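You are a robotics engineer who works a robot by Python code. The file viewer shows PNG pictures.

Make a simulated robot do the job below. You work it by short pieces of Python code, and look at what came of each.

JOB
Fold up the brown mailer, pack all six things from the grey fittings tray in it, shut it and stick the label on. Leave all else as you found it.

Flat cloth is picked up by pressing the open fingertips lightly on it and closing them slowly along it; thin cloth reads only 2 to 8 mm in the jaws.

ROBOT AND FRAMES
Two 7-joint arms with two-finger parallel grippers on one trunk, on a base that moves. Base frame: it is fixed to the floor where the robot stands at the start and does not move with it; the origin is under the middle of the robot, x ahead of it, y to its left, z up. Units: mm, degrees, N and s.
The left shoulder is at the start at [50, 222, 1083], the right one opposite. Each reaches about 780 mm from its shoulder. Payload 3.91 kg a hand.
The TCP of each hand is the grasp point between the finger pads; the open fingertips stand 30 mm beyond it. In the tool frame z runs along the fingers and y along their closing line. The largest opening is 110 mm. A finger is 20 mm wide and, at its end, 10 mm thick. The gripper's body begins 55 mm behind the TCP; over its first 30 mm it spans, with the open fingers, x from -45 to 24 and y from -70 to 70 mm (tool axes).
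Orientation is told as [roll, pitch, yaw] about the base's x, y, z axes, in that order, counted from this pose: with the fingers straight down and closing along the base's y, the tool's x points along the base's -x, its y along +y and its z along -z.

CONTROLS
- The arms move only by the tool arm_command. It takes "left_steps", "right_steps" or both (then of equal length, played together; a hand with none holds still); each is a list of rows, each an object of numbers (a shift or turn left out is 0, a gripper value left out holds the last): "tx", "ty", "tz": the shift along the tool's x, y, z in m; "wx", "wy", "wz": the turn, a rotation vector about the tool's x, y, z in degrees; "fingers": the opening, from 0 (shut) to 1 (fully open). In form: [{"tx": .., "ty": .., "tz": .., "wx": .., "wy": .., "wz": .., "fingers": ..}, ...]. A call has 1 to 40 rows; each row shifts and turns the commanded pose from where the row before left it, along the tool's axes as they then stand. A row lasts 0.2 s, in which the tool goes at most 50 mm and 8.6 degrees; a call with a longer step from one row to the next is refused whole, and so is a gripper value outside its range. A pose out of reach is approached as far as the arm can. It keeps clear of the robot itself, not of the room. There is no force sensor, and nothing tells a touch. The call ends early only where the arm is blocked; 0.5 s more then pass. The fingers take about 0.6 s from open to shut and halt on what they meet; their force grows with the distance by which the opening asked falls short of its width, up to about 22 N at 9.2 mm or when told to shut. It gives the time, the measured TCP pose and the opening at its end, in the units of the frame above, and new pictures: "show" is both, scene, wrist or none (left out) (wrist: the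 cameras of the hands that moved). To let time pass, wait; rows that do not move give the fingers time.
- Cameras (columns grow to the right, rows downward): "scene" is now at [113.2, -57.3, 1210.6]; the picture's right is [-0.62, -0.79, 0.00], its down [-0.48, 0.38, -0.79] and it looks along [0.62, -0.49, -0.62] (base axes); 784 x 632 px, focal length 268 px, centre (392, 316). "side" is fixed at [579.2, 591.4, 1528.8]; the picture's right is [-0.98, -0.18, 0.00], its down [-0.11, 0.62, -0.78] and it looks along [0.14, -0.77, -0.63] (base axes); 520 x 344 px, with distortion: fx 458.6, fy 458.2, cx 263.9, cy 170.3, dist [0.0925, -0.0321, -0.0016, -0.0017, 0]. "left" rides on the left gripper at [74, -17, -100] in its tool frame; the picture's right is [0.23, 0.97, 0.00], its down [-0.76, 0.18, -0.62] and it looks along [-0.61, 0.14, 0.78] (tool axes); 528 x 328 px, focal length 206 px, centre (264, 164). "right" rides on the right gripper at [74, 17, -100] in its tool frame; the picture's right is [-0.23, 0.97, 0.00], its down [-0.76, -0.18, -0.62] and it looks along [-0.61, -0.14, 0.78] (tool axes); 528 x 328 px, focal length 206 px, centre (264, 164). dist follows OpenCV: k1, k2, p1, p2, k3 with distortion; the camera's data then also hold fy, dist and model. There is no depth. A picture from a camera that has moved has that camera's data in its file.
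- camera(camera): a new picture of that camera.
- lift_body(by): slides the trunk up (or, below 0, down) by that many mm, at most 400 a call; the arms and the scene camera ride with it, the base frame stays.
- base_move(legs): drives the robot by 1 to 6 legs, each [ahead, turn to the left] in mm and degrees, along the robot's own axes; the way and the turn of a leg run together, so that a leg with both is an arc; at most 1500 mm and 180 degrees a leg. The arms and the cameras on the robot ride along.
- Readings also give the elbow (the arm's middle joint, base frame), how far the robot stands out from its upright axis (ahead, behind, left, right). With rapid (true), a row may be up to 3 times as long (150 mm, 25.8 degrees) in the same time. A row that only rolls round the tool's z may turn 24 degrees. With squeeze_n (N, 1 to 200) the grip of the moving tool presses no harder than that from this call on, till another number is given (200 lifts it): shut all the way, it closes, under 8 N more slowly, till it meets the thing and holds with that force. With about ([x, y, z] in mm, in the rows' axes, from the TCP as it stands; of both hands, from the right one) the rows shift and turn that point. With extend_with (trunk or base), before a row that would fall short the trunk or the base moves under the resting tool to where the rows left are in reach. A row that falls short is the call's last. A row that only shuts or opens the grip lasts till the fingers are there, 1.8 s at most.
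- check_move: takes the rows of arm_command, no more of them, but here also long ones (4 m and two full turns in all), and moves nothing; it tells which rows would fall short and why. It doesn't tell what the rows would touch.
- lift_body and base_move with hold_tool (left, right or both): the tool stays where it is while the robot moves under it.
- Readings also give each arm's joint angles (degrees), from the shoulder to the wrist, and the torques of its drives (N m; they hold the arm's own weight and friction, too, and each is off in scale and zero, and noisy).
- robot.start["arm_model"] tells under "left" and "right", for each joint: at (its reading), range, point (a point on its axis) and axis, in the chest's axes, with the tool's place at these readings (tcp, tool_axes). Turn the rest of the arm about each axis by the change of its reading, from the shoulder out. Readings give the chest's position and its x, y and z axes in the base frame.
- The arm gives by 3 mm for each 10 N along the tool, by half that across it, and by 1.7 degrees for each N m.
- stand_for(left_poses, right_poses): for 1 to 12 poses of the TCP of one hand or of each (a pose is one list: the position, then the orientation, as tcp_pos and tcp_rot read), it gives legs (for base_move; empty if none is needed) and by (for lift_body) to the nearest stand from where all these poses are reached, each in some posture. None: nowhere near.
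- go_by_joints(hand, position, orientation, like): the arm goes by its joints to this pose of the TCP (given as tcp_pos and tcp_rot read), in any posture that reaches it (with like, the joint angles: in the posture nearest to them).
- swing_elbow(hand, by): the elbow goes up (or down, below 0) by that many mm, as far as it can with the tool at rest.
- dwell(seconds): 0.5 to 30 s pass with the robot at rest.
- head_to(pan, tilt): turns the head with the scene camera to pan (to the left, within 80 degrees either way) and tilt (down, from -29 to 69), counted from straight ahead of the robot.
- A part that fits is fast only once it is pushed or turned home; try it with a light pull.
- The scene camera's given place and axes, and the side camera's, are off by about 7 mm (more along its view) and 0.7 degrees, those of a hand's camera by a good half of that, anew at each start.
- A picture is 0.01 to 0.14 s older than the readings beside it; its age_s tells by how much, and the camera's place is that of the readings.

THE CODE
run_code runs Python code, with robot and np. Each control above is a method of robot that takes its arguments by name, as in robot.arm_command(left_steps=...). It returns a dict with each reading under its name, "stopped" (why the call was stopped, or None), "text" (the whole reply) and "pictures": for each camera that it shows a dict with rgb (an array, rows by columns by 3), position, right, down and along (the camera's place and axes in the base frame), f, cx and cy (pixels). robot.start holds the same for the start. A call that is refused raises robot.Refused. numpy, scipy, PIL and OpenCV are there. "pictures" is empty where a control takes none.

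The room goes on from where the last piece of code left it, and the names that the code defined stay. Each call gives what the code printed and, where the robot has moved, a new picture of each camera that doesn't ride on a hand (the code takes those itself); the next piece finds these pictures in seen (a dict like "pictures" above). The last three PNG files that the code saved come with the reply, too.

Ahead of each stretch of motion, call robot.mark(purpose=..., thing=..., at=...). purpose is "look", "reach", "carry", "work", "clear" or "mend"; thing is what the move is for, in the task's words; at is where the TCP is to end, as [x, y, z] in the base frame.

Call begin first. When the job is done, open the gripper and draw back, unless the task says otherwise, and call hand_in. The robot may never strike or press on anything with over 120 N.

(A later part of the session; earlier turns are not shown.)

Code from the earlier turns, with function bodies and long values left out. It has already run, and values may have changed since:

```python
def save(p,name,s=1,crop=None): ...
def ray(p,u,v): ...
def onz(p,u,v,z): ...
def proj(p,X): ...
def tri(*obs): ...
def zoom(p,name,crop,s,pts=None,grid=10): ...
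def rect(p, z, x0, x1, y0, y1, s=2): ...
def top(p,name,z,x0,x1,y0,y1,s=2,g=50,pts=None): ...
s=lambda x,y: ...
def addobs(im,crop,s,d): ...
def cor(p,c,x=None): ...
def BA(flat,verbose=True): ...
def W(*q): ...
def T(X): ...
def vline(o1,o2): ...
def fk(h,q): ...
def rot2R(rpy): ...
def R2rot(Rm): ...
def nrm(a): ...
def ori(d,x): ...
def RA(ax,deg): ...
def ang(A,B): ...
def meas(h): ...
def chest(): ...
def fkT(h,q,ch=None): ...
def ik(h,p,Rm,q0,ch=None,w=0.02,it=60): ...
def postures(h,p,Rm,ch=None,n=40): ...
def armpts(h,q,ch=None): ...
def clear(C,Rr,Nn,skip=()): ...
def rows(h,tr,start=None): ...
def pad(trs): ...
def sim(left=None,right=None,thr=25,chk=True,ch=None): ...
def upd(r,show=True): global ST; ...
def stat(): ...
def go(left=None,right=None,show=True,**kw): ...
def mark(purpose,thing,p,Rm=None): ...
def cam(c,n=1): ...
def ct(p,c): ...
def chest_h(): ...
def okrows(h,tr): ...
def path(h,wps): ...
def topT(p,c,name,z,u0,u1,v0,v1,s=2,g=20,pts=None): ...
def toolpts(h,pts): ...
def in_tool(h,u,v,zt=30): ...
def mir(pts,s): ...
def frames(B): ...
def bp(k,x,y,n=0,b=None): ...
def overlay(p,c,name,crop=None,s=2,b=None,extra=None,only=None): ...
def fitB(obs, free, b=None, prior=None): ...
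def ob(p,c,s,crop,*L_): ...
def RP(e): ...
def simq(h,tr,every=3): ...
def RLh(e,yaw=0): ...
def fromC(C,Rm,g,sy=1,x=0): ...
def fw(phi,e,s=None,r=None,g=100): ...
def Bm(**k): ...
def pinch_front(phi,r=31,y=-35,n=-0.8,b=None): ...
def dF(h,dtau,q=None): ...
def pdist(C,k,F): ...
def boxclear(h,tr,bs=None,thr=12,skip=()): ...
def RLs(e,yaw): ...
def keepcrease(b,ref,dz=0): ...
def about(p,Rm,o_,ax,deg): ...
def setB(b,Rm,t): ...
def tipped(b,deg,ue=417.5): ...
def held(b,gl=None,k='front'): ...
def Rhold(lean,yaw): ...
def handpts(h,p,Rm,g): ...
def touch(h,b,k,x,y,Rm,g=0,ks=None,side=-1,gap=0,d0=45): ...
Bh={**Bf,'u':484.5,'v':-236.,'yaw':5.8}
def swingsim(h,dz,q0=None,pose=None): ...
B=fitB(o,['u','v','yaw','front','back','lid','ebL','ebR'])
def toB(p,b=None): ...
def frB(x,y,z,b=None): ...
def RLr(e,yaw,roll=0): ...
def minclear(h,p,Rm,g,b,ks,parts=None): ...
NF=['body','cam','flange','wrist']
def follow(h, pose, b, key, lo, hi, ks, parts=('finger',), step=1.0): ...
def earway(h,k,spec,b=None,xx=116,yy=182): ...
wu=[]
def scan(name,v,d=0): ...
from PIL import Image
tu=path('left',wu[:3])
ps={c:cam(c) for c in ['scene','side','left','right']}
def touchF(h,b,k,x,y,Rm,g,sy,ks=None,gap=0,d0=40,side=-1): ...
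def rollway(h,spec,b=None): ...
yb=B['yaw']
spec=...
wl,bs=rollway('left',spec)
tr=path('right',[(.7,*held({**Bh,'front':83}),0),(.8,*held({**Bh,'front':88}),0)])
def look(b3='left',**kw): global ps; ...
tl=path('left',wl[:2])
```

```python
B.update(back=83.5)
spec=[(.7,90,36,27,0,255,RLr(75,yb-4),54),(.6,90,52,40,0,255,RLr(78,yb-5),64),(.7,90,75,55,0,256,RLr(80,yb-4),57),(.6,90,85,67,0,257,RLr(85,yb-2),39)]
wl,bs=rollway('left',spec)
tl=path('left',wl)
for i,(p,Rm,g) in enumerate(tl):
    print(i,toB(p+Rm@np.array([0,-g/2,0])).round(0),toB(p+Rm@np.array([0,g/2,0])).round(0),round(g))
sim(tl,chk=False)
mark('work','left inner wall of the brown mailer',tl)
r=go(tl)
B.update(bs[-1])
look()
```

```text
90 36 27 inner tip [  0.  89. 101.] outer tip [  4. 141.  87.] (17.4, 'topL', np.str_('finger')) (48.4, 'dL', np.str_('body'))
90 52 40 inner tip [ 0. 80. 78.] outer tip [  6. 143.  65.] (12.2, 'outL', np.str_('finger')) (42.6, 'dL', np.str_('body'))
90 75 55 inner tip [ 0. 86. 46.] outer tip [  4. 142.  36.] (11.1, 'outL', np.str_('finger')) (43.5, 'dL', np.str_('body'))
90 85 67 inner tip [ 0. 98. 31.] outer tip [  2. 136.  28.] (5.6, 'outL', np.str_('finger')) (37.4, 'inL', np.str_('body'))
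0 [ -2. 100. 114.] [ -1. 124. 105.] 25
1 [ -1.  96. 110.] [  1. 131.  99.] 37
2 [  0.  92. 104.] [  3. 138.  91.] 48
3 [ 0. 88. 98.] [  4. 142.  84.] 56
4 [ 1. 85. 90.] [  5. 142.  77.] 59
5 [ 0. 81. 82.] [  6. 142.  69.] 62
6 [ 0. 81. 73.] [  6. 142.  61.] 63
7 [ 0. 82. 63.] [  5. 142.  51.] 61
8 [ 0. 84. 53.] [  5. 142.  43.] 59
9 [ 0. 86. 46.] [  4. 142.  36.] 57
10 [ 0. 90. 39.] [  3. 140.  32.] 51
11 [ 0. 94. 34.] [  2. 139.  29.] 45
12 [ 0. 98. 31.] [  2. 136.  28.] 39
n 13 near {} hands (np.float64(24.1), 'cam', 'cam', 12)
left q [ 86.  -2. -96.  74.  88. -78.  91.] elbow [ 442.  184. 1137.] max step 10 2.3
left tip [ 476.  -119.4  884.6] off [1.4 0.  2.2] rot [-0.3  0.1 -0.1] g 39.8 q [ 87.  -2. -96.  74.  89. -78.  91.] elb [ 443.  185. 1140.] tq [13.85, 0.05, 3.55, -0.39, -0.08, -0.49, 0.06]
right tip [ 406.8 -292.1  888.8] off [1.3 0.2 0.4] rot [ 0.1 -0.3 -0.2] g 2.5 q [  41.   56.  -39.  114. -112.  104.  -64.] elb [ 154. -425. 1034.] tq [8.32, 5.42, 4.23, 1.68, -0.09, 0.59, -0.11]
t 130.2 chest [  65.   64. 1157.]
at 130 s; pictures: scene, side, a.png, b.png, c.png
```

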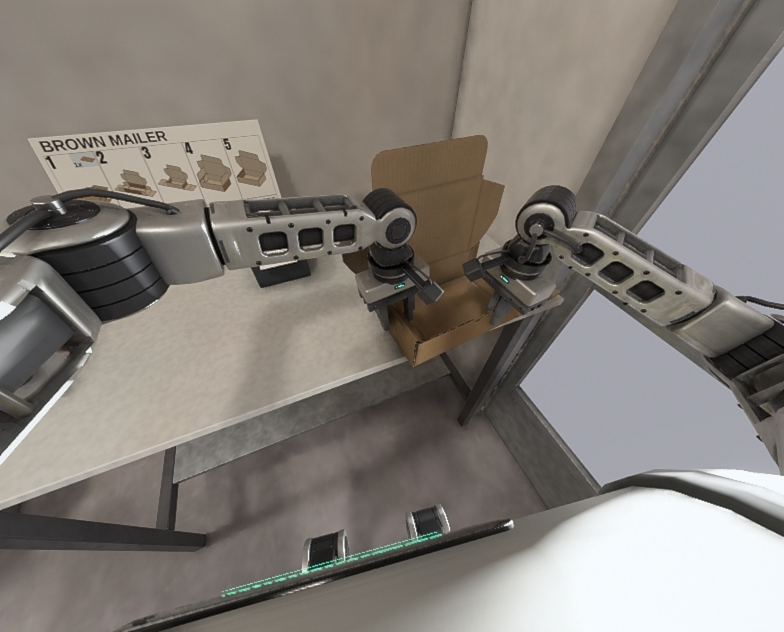

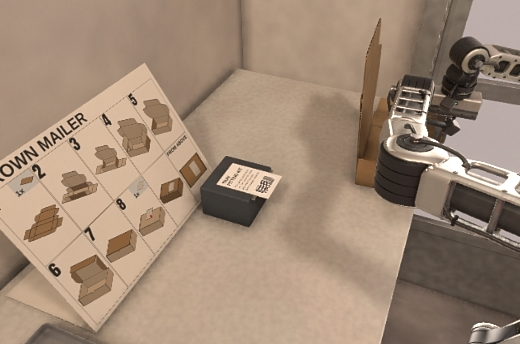

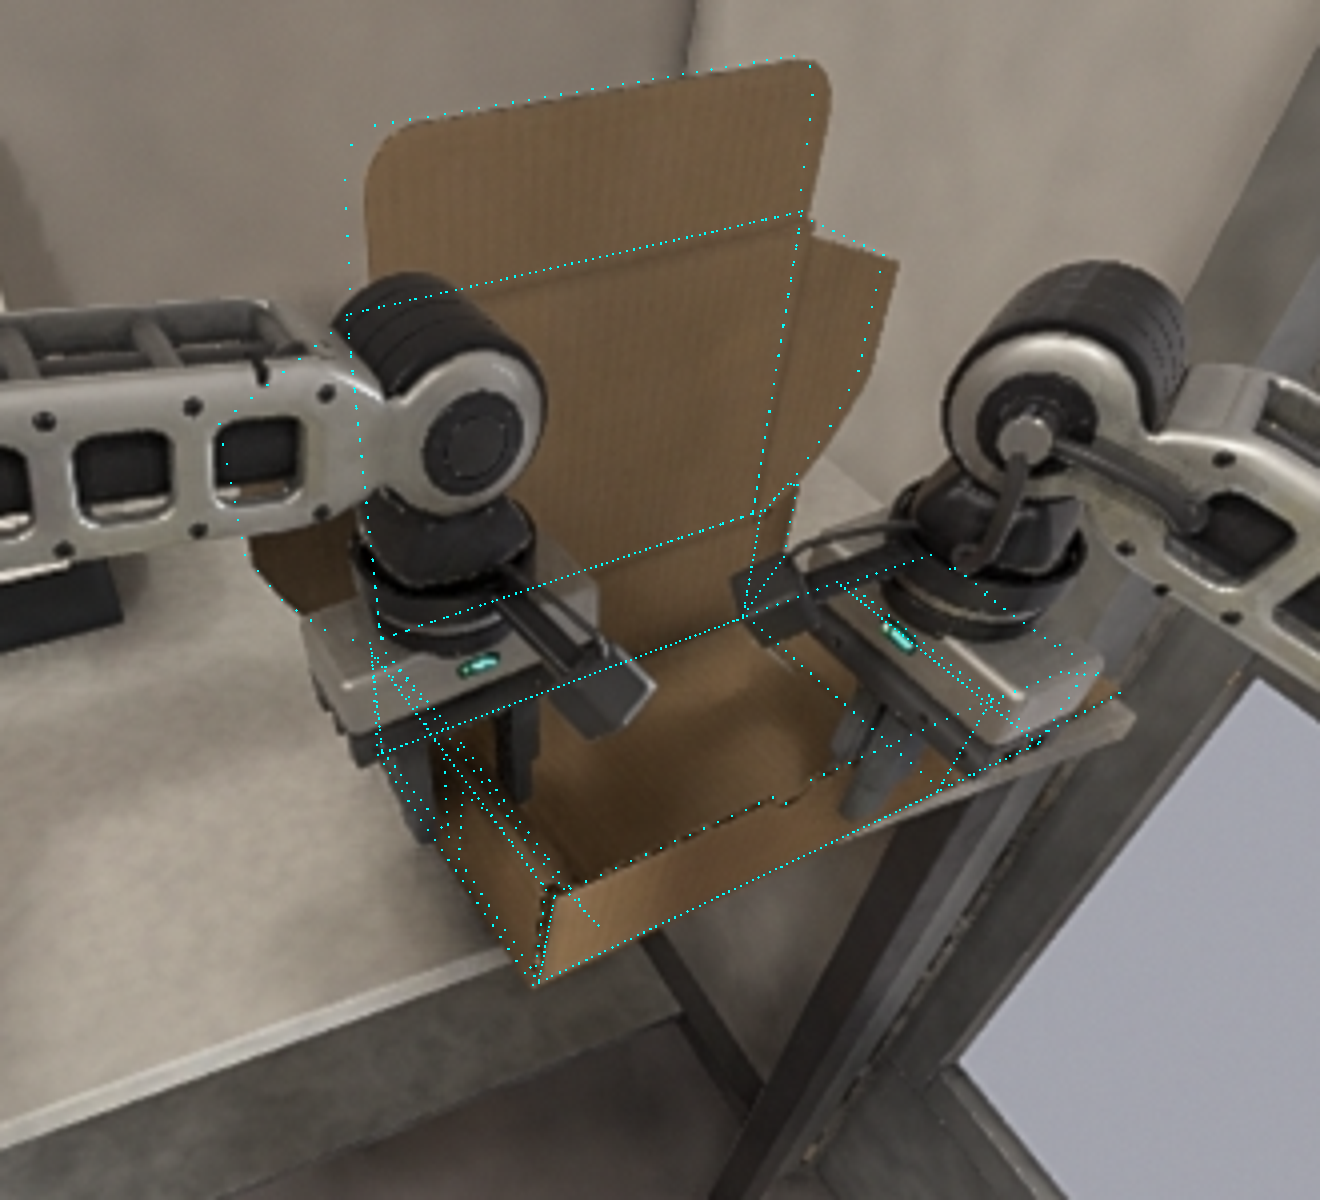

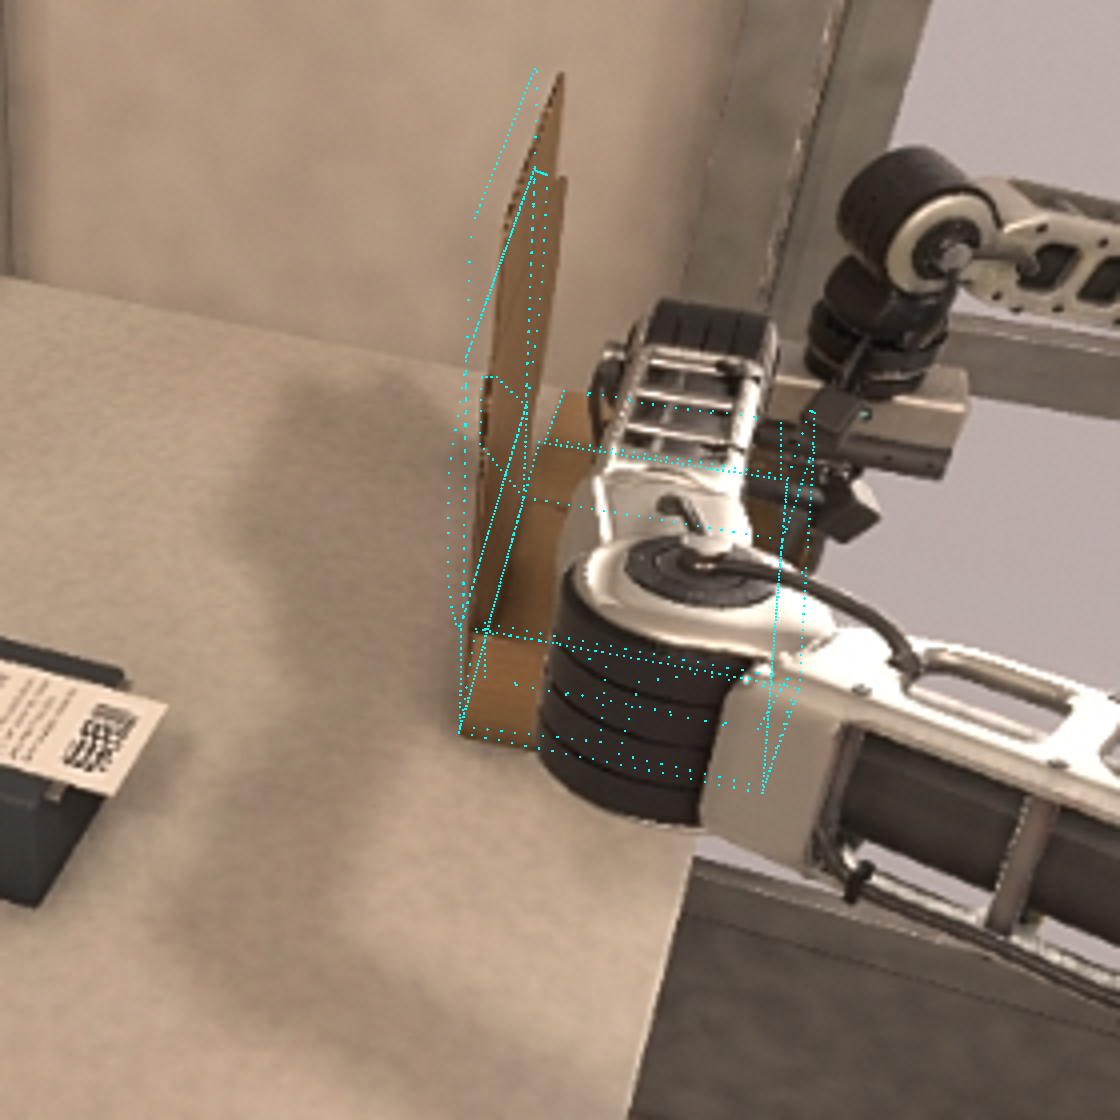

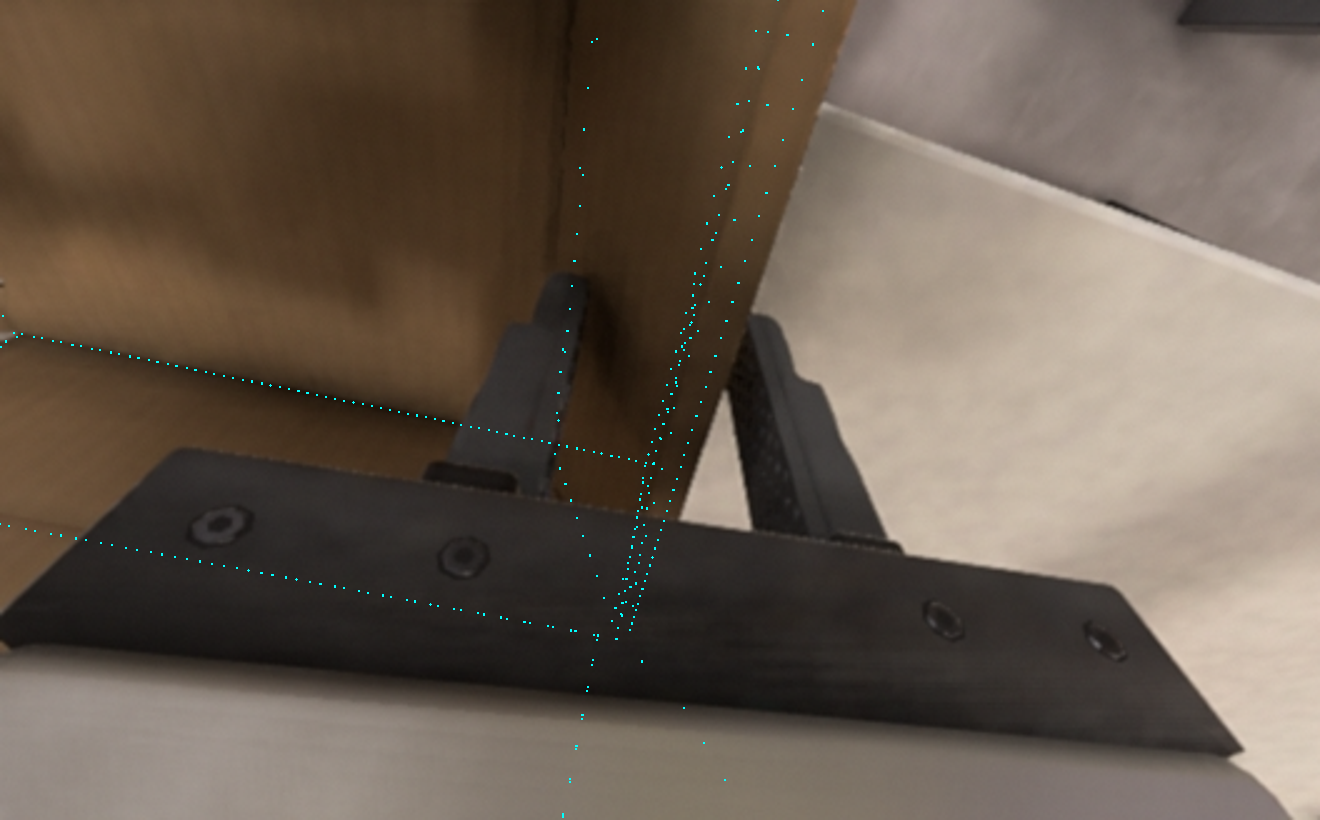

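```python
B.update(back=86.5)
tl=path('left',[(.6,frB(0,120,26),RLr(88,yb-1),24),(.6,frB(0,125,23),RLr(90,yb),8),(.6,frB(0,125.3,23),RLr(90,yb),0)])
mark('work','left inner wall of the brown mailer',tl)
r=go(tl);print(r['text'][:600])
B.update(topL=90,inL=90)
look()
```

```text
left tip [ 474.2 -116.4  882.7] off [ 1.3 -5.2  6.7] rot [-1.6 -0.  -0. ] g 21.5 q [ 87.  -4. -97.  71.  90. -81.  92.] elb [ 437.  172. 1141.] tq [10.39, 1.74, -0.05, 0.6, 0.07, -2.07, -0.02]
right tip [ 406.4 -291.7  888.8] off [0.9 0.6 0.4] rot [ 0.2 -0.3 -0. ] g 2.3 q [  41.   56.  -39.  114. -112.  104.  -64.] elb [ 154. -425. 1034.] tq [8.67, 5.63, 4.42, 1.41, -0.34, 0.62, 0.0]
t 132.1 chest [  65.   64. 1157.]
clock: 132.1
left_tcp_pos: [434.9, -221.6, 912.7]
left_tcp_rot: [-1.6, 0.1, -8.1]
left_grip_width: 21.5
left_joint angles: [87.1, -4.3, -97.1, 71.2, 89.6, -80.9, 92.1]
left_joint torques: [10.39, 1.74, -0.05, 0.6, 0.07, -2.07, -0.02]
left_elbow: [464.8, 66.9, 1141.2]
right_tcp_pos: [327.2, -377.3, 918.8]
right_tcp_rot: [2.3, 0.2, -97.5]
right_grip_width: 2.3
right_joint angles: [41.3, 55.9, -39.0, 113.6, -111.5, 104.1, -64.3]
right_joint torques: [8.67, 5.63, 4.42, 1.41, -0.34, 0.62, 0.0]
right_elbow: [52.5, -449.2, 1033.8]
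left joints allow a turn about the tool's z of: [260.0, -80.0]
trunk t
at 132 s; pictures: scene, side, a.png, b.png, c.png
```

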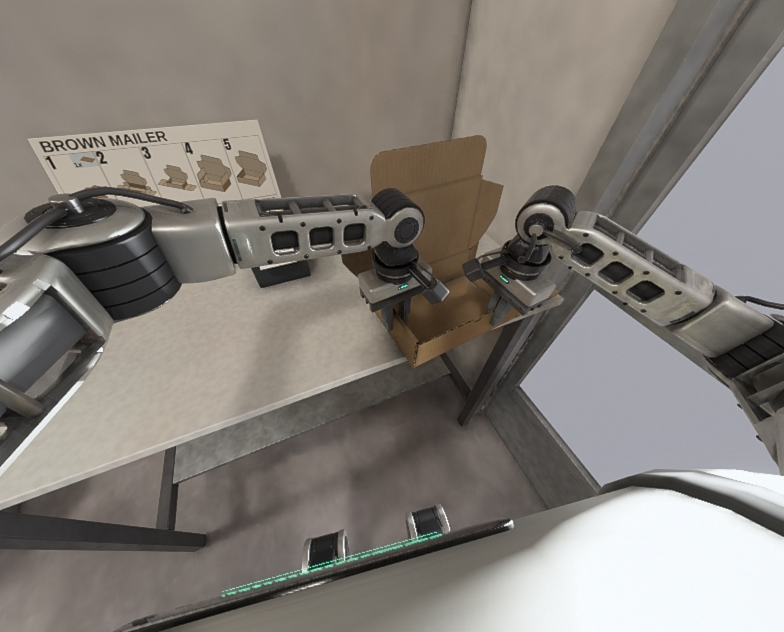

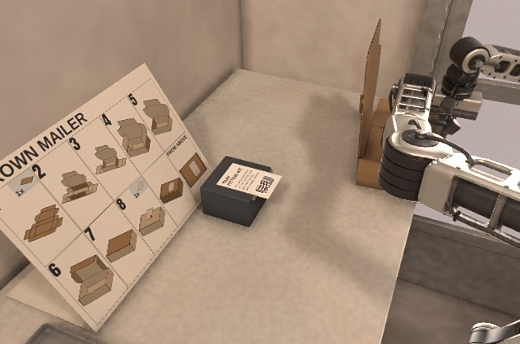

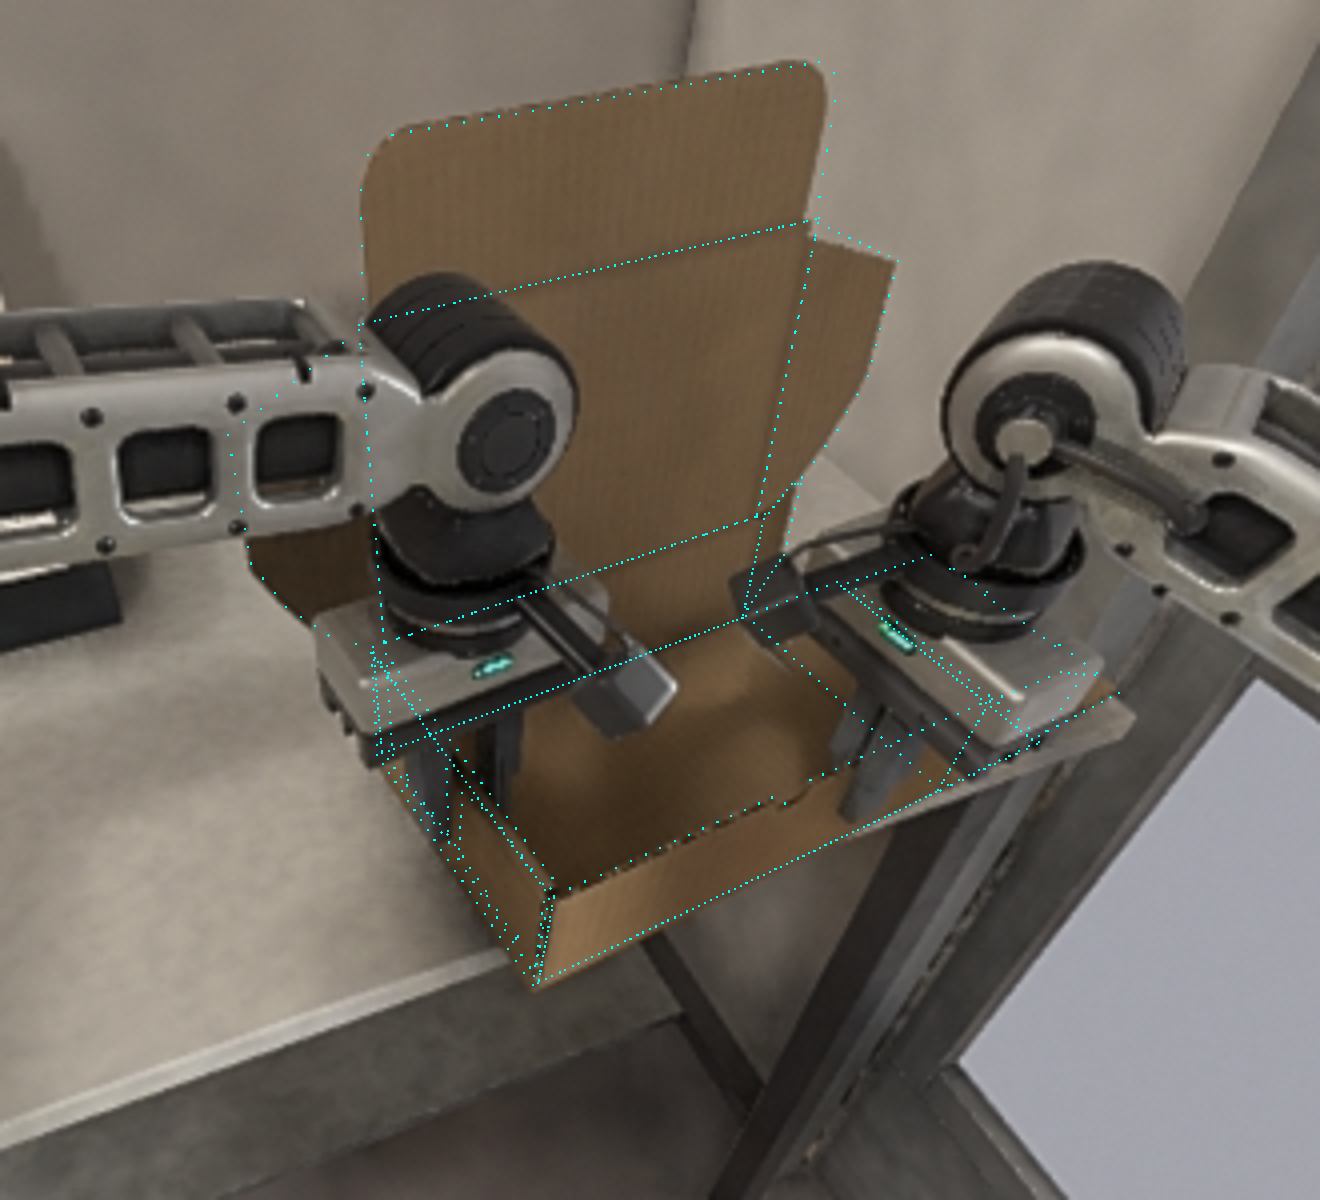

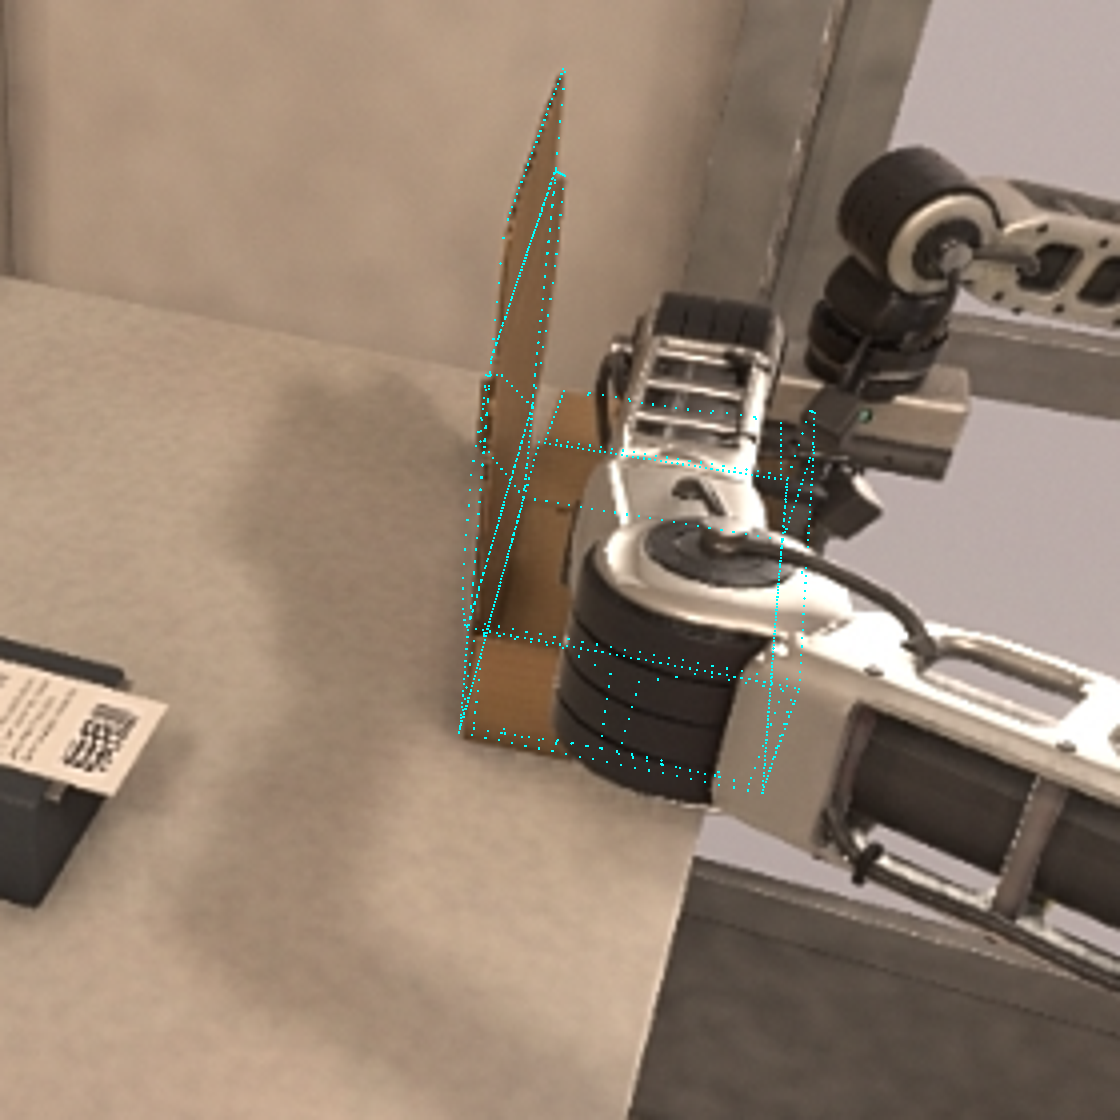

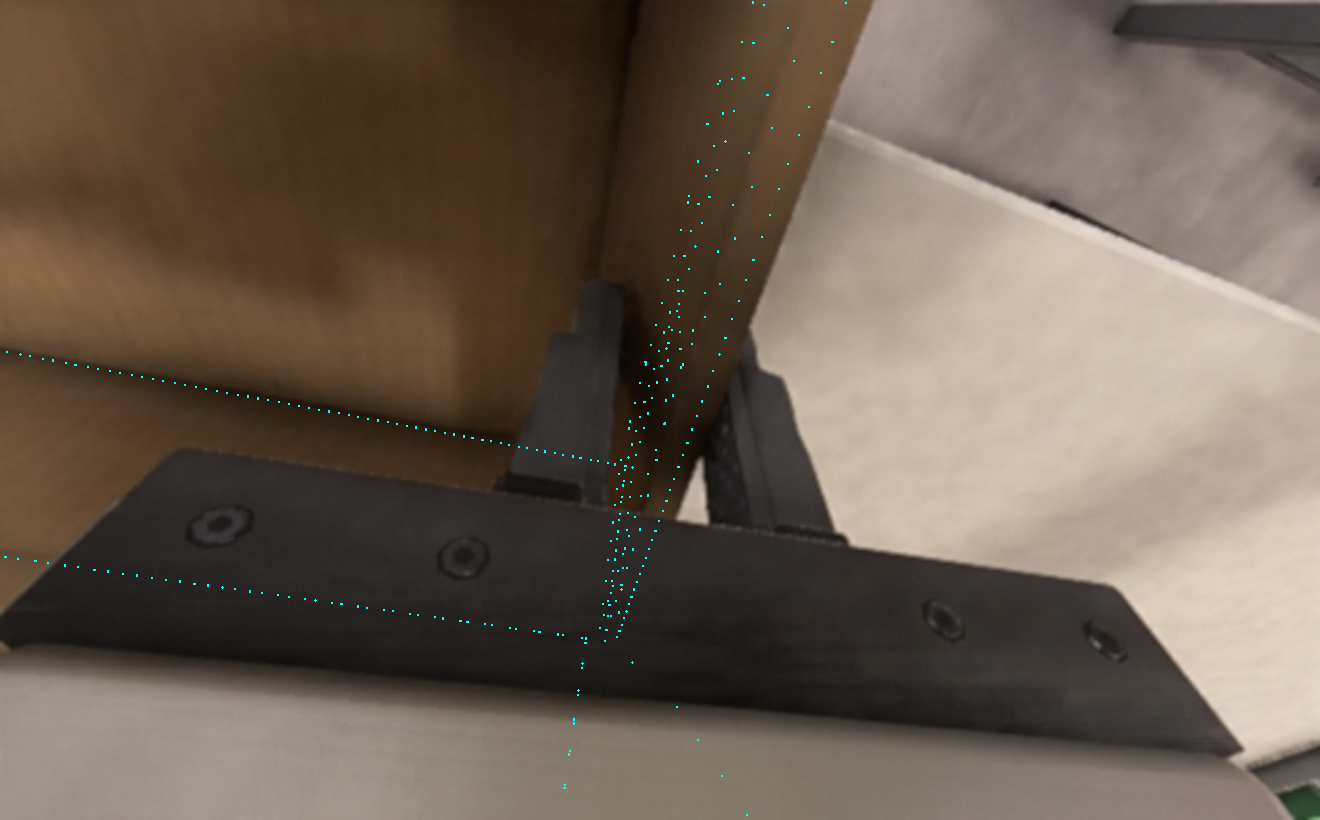

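```python
print(r['text'][600:])
tl=path('left',[(.8,frB(-.5,125.5,32),RLr(90,yb),0),(.6,frB(-.5,126.3,33),RLr(90,yb),0)])
mark('work','left inner wall of the brown mailer',tl)
r=go(tl);print([k for k in r.keys()]);print(r['text'][600:])
look()
```

```text
ravel left (down, up): [-401.0, 82.0]
robot x, y, heading: [79.2, 49.4, -24.2]
stands out: [483.0, 293.0, 293.0, 536.0]
chest position: [77.9, 47.0, 1156.9]
chest axes: [[0.9097, -0.4152, 0.0004], [0.4152, 0.9097, 0.0001], [-0.0004, 0.0, 1.0]]
head pan, tilt: [-12.0, 47.9]
left tip [ 470.9 -113.   886.5] off [-1.5 -2.7  0.5] rot [-0.8 -0.1  0.5] g 21.0 q [ 88.  -4. -97.  72.  90. -82.  93.] elb [ 439.  176. 1142.] tq [15.08, 2.3, 3.63, 0.58, 0.03, -1.75, -0.32]
right tip [ 406.5 -289.9  890.3] off [1.  2.3 1.9] rot [ 0.9 -0.1  0.4] g 2.3 q [  41.   56.  -39.  114. -111.  104.  -65.] elb [ 154. -425. 1034.] tq [8.27, 7.6, 4.4, 0.38, -1.17, 0.93, 0.1]
t 133.8 chest [  65.   64. 1157.]
['stopped', 'text', 'clock', 'left_tcp_pos', 'left_tcp_rot', 'left_grip_width', 'left_joint angles', 'left_joint torques', 'left_elbow', 'right_tcp_pos', 'right_tcp_rot', 'right_grip_width', 'right_joint angles', 'right_joint torques', 'right_elbow', "left joints allow a turn about the tool's z of", 'trunk travel left (down, up)', 'robot x, y, heading', 'stands out', 'chest position', 'chest axes', 'head pan, tilt', 'pictures']
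el left (down, up): [-401.0, 82.0]
robot x, y, heading: [79.2, 49.4, -24.2]
stands out: [480.0, 293.0, 293.0, 536.0]
chest position: [78.2, 47.0, 1156.9]
chest axes: [[0.9097, -0.4152, 0.0], [0.4152, 0.9097, 0.0], [0.0, 0.0, 1.0]]
head pan, tilt: [-12.0, 47.9]
at 134 s; pictures: scene, side, a.png, b.png, c.png
```

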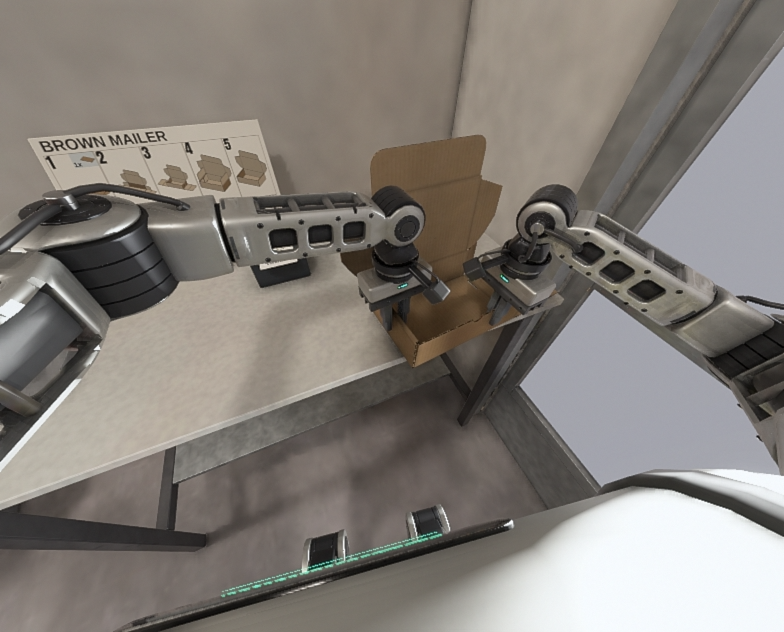

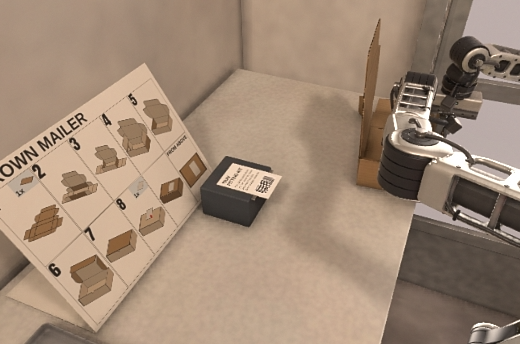

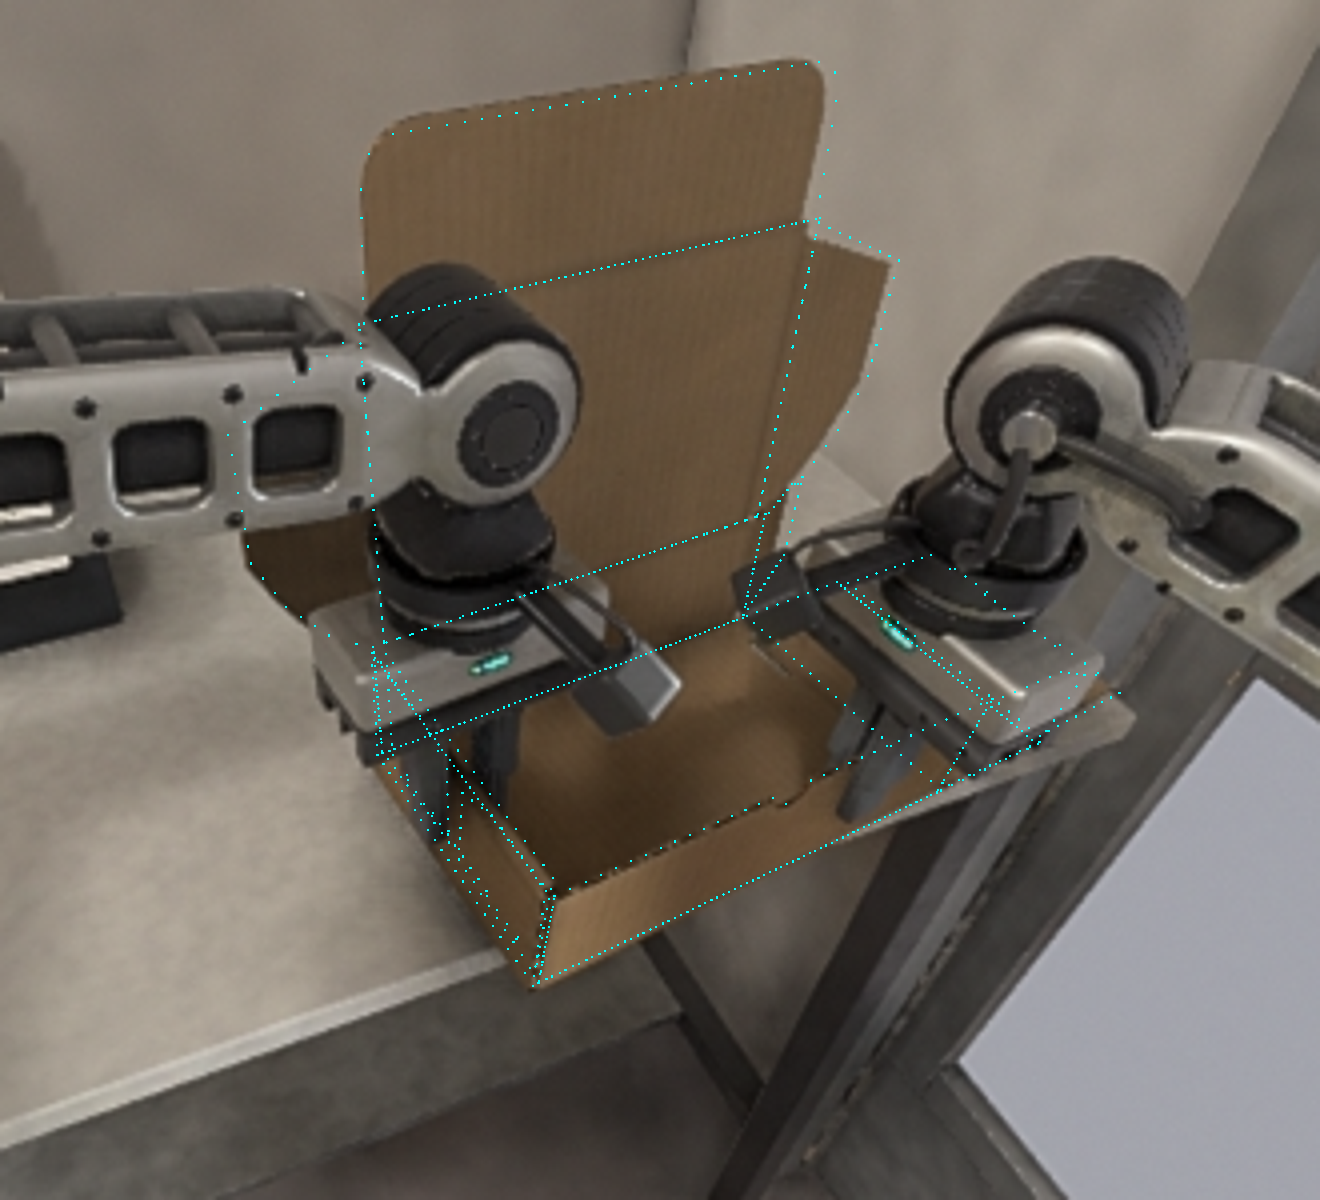

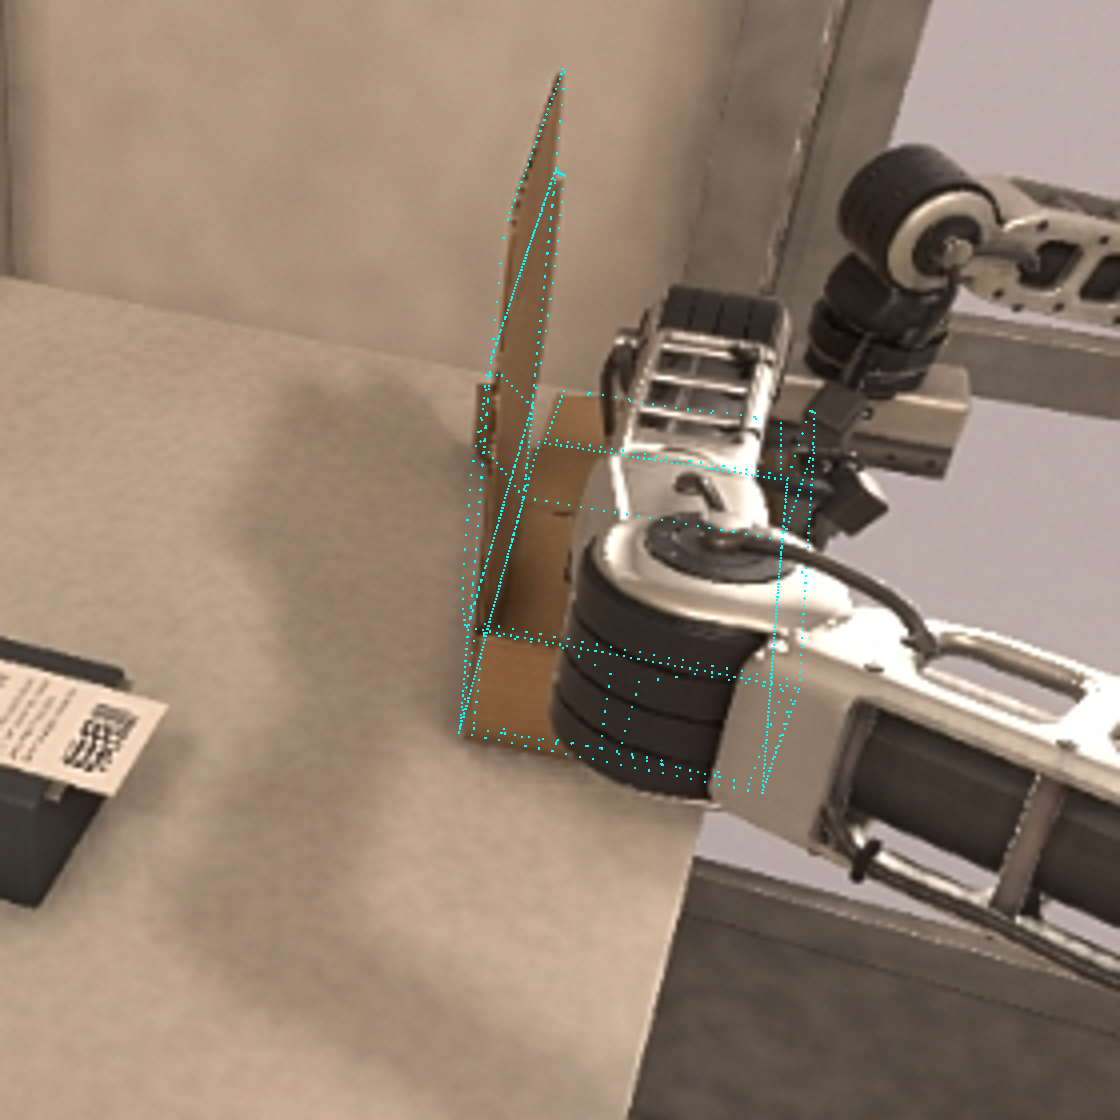

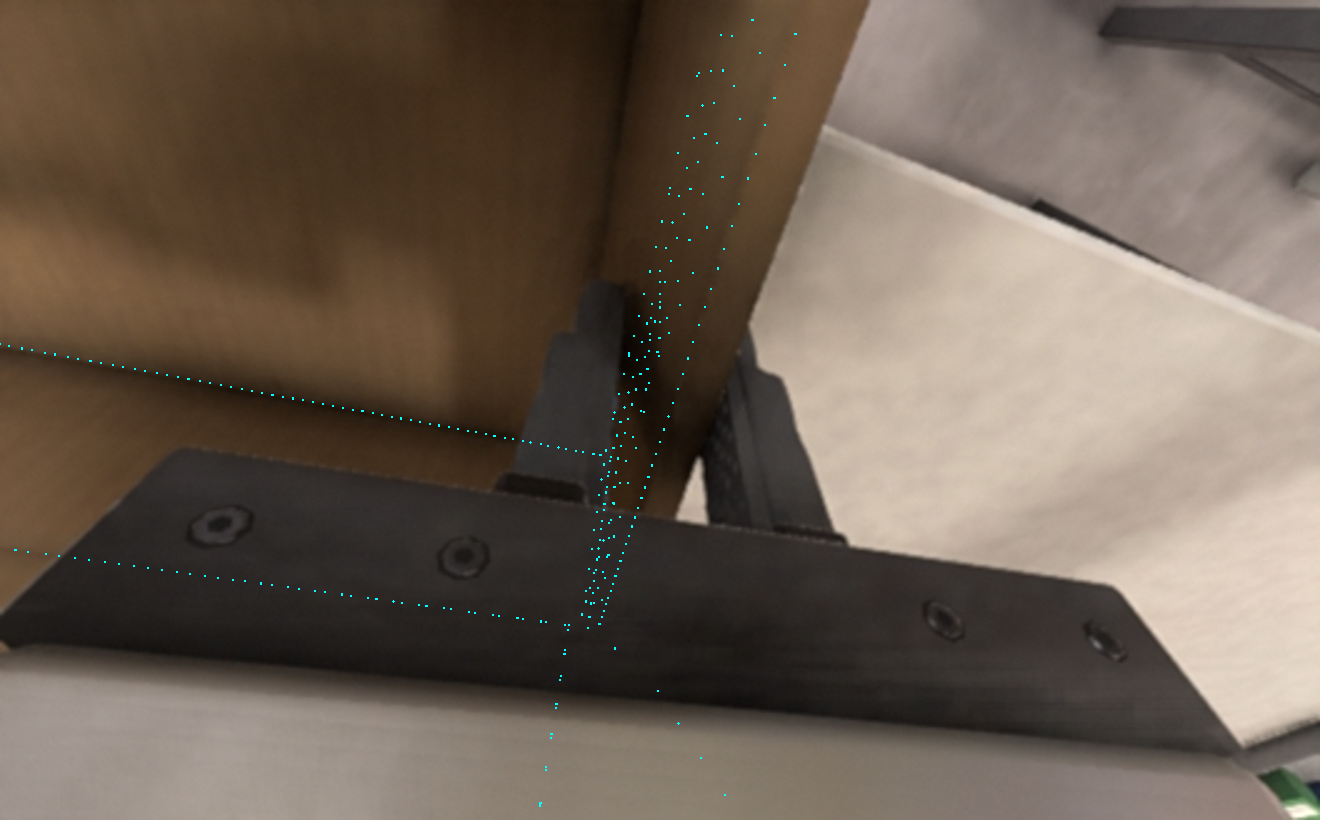

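```python
import cv2
def enh(p,name,crop,s=4,lo=1,hi=99,gam=.7):
    x0,y0,x1,y1=crop;a=p['rgb'][y0:y1,x0:x1].astype(np.float32);a=cv2.resize(a,None,fx=s,fy=s,interpolation=cv2.INTER_CUBIC)
    l,h_=np.percentile(a,lo),np.percentile(a,hi);a=np.clip((a-l)/(h_-l),0,1)**gam
    Image.fromarray((a*255).astype(np.uint8)).save(name)
pl=cam('left',4);pS=cam('scene',4)
enh(pl,'a.png',(170,0,370,215),6,1,80)
enh(pS,'b.png',(365,290,465,375),12,1,97)
print(toB(meas('left')[0]))
```

```text
[ -2.24 123.72  33.5 ]
at 134 s; pictures: a.png, b.png
```

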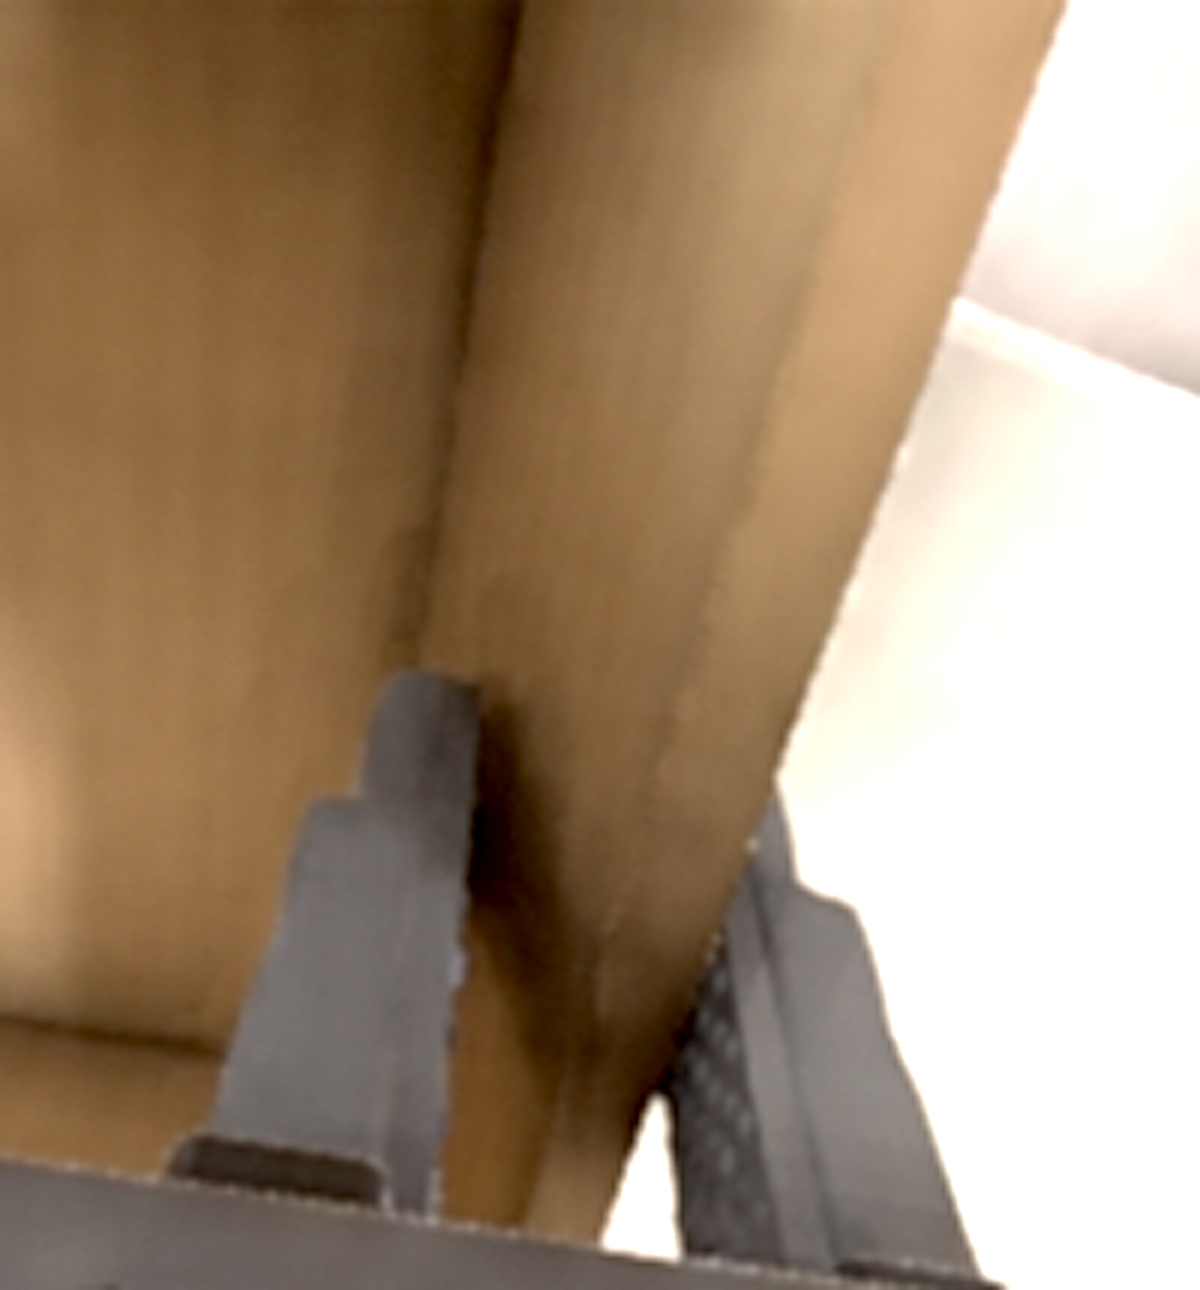

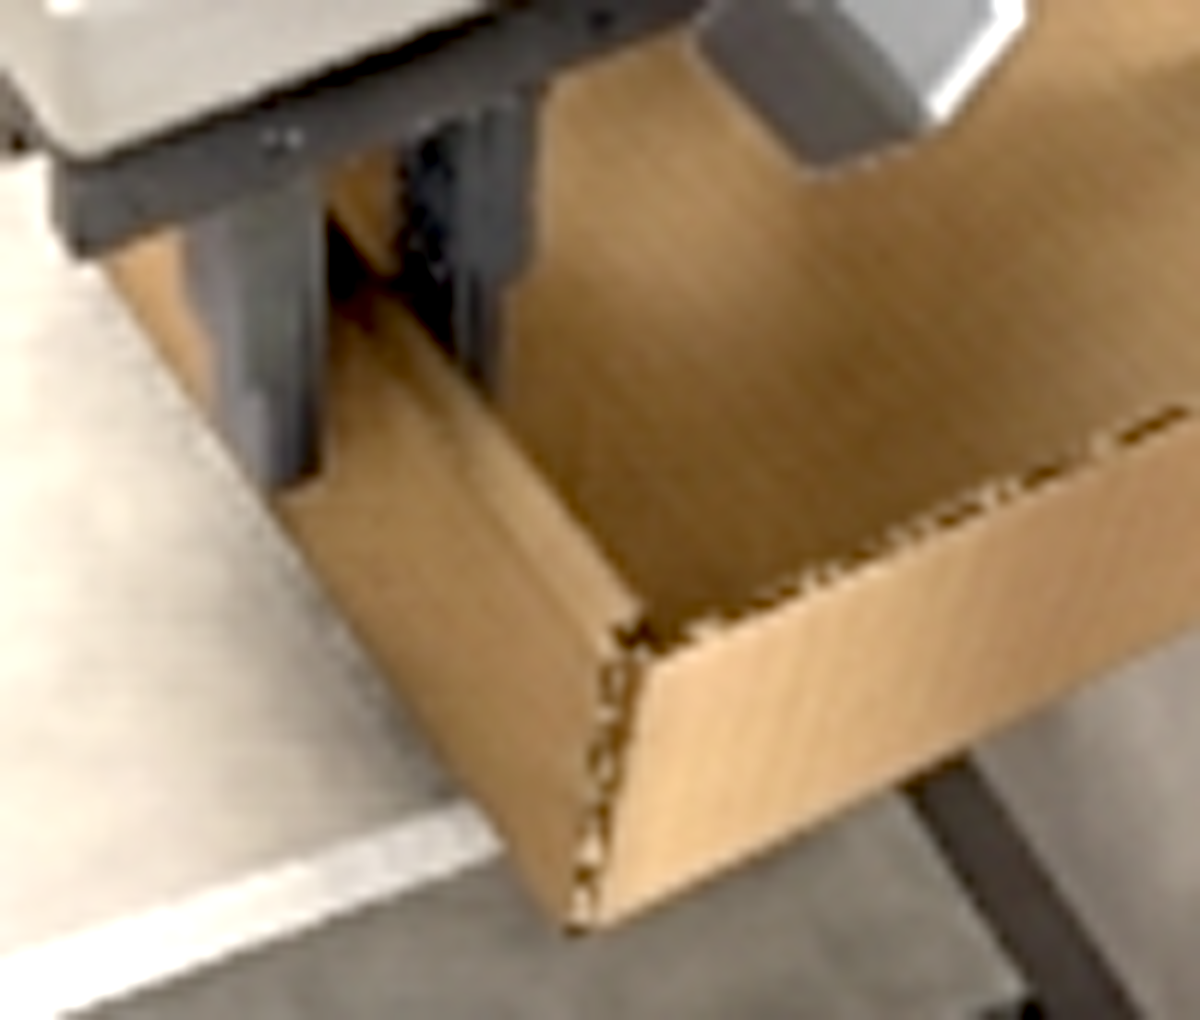

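```python
q=ct(pl,'left')
def bk(q,x,y,s,crop,z): return toB(onz(q,crop[0]+x/s-.5,crop[1]+y/s-.5,z)).round(1)
for nm,pts,z in[('edge',[(522,0),(480,250),(445,500),(422,650)],854),('tab',[(395,530),(385,640),(428,525)],854),('strip in',[(880,50),(770,400),(665,760),(525,1210)],930),('strip out',[(1065,0),(940,330),(775,780),(600,1235)],930)]:
    print(nm,[bk(q,x,y,6,(170,0),z) for x,y in pts])
print('back crease',[bk(q,x,y,6,(170,0),853) for x,y in[(0,1015),(220,1050)]])
```

```text
edge [array([-68.5, 105. ,   1. ]), array([-46.4, 105.2,   1. ]), array([-19. , 106.4,   1. ]), array([  0.9, 106.9,   1. ])]
tab [array([-13.9, 100.9,   1. ]), array([  0.7, 101.9,   1. ]), array([-15.5, 104.8,   1. ])]
strip in [array([-71.7, 126.4,  77. ]), array([-54.3, 126.6,  77. ]), array([-29.4, 127.5,  77. ]), array([ 21. , 128.4,  77. ])]
strip out [array([-75.9, 134.7,  77. ]), array([-60.3, 135. ,  77. ]), array([-29.8, 135.8,  77. ]), array([ 22.8, 136.4,  77. ])]
back crease [array([82. , 49.4,  0. ]), array([80.7, 85.7,  0. ])]
at 134 s; pictures: none, as the robot has not moved
```

```python
Rq=RLr(90,yb)
tl=path('left',[(.5,frB(-.5,120.5,32),Rq,37),(.7,frB(-.5,120,7),Rq,38),(.7,frB(-.5,126,7),Rq,14),(.8,frB(-.5,127.5,7),Rq,0)])
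sim(tl,chk=False)
mark('work','left inner wall of the brown mailer',tl)
r=go(tl);print(toB(meas('left')[0]))
look()
```

```text
n 14 near {('left', 'table', 'finger'): (np.float64(10.0), 6)} hands (np.float64(12.5), 'cam', 'cam', 2)
left q [ 85.  -4. -99.  71.  88. -80.  92.] elbow [ 438.  173. 1129.] max step 10 0.0
left tip [ 472.1 -110.1  864.4] off [-0.2 -1.   4.4] rot [-0.   0.2  0.4] g 8.9 q [ 85.  -4. -98.  70.  88. -81.  92.] elb [ 439.  173. 1130.] tq [12.93, -0.76, 3.72, 0.53, -0.09, 0.04, 0.05]
right tip [ 406.1 -291.6  888.4] off [ 0.5  0.7 -0. ] rot [-0.1 -0.3  0.1] g 2.3 q [  41.   56.  -39.  114. -112.  104.  -64.] elb [ 154. -425. 1034.] tq [8.75, 5.71, 5.16, 1.47, -0.08, 0.28, 0.12]
t 137.9 chest [  65.   64. 1157.]
[ -0.76 126.48  11.4 ]
at 138 s; pictures: scene, side, a.png, b.png, c.png
```

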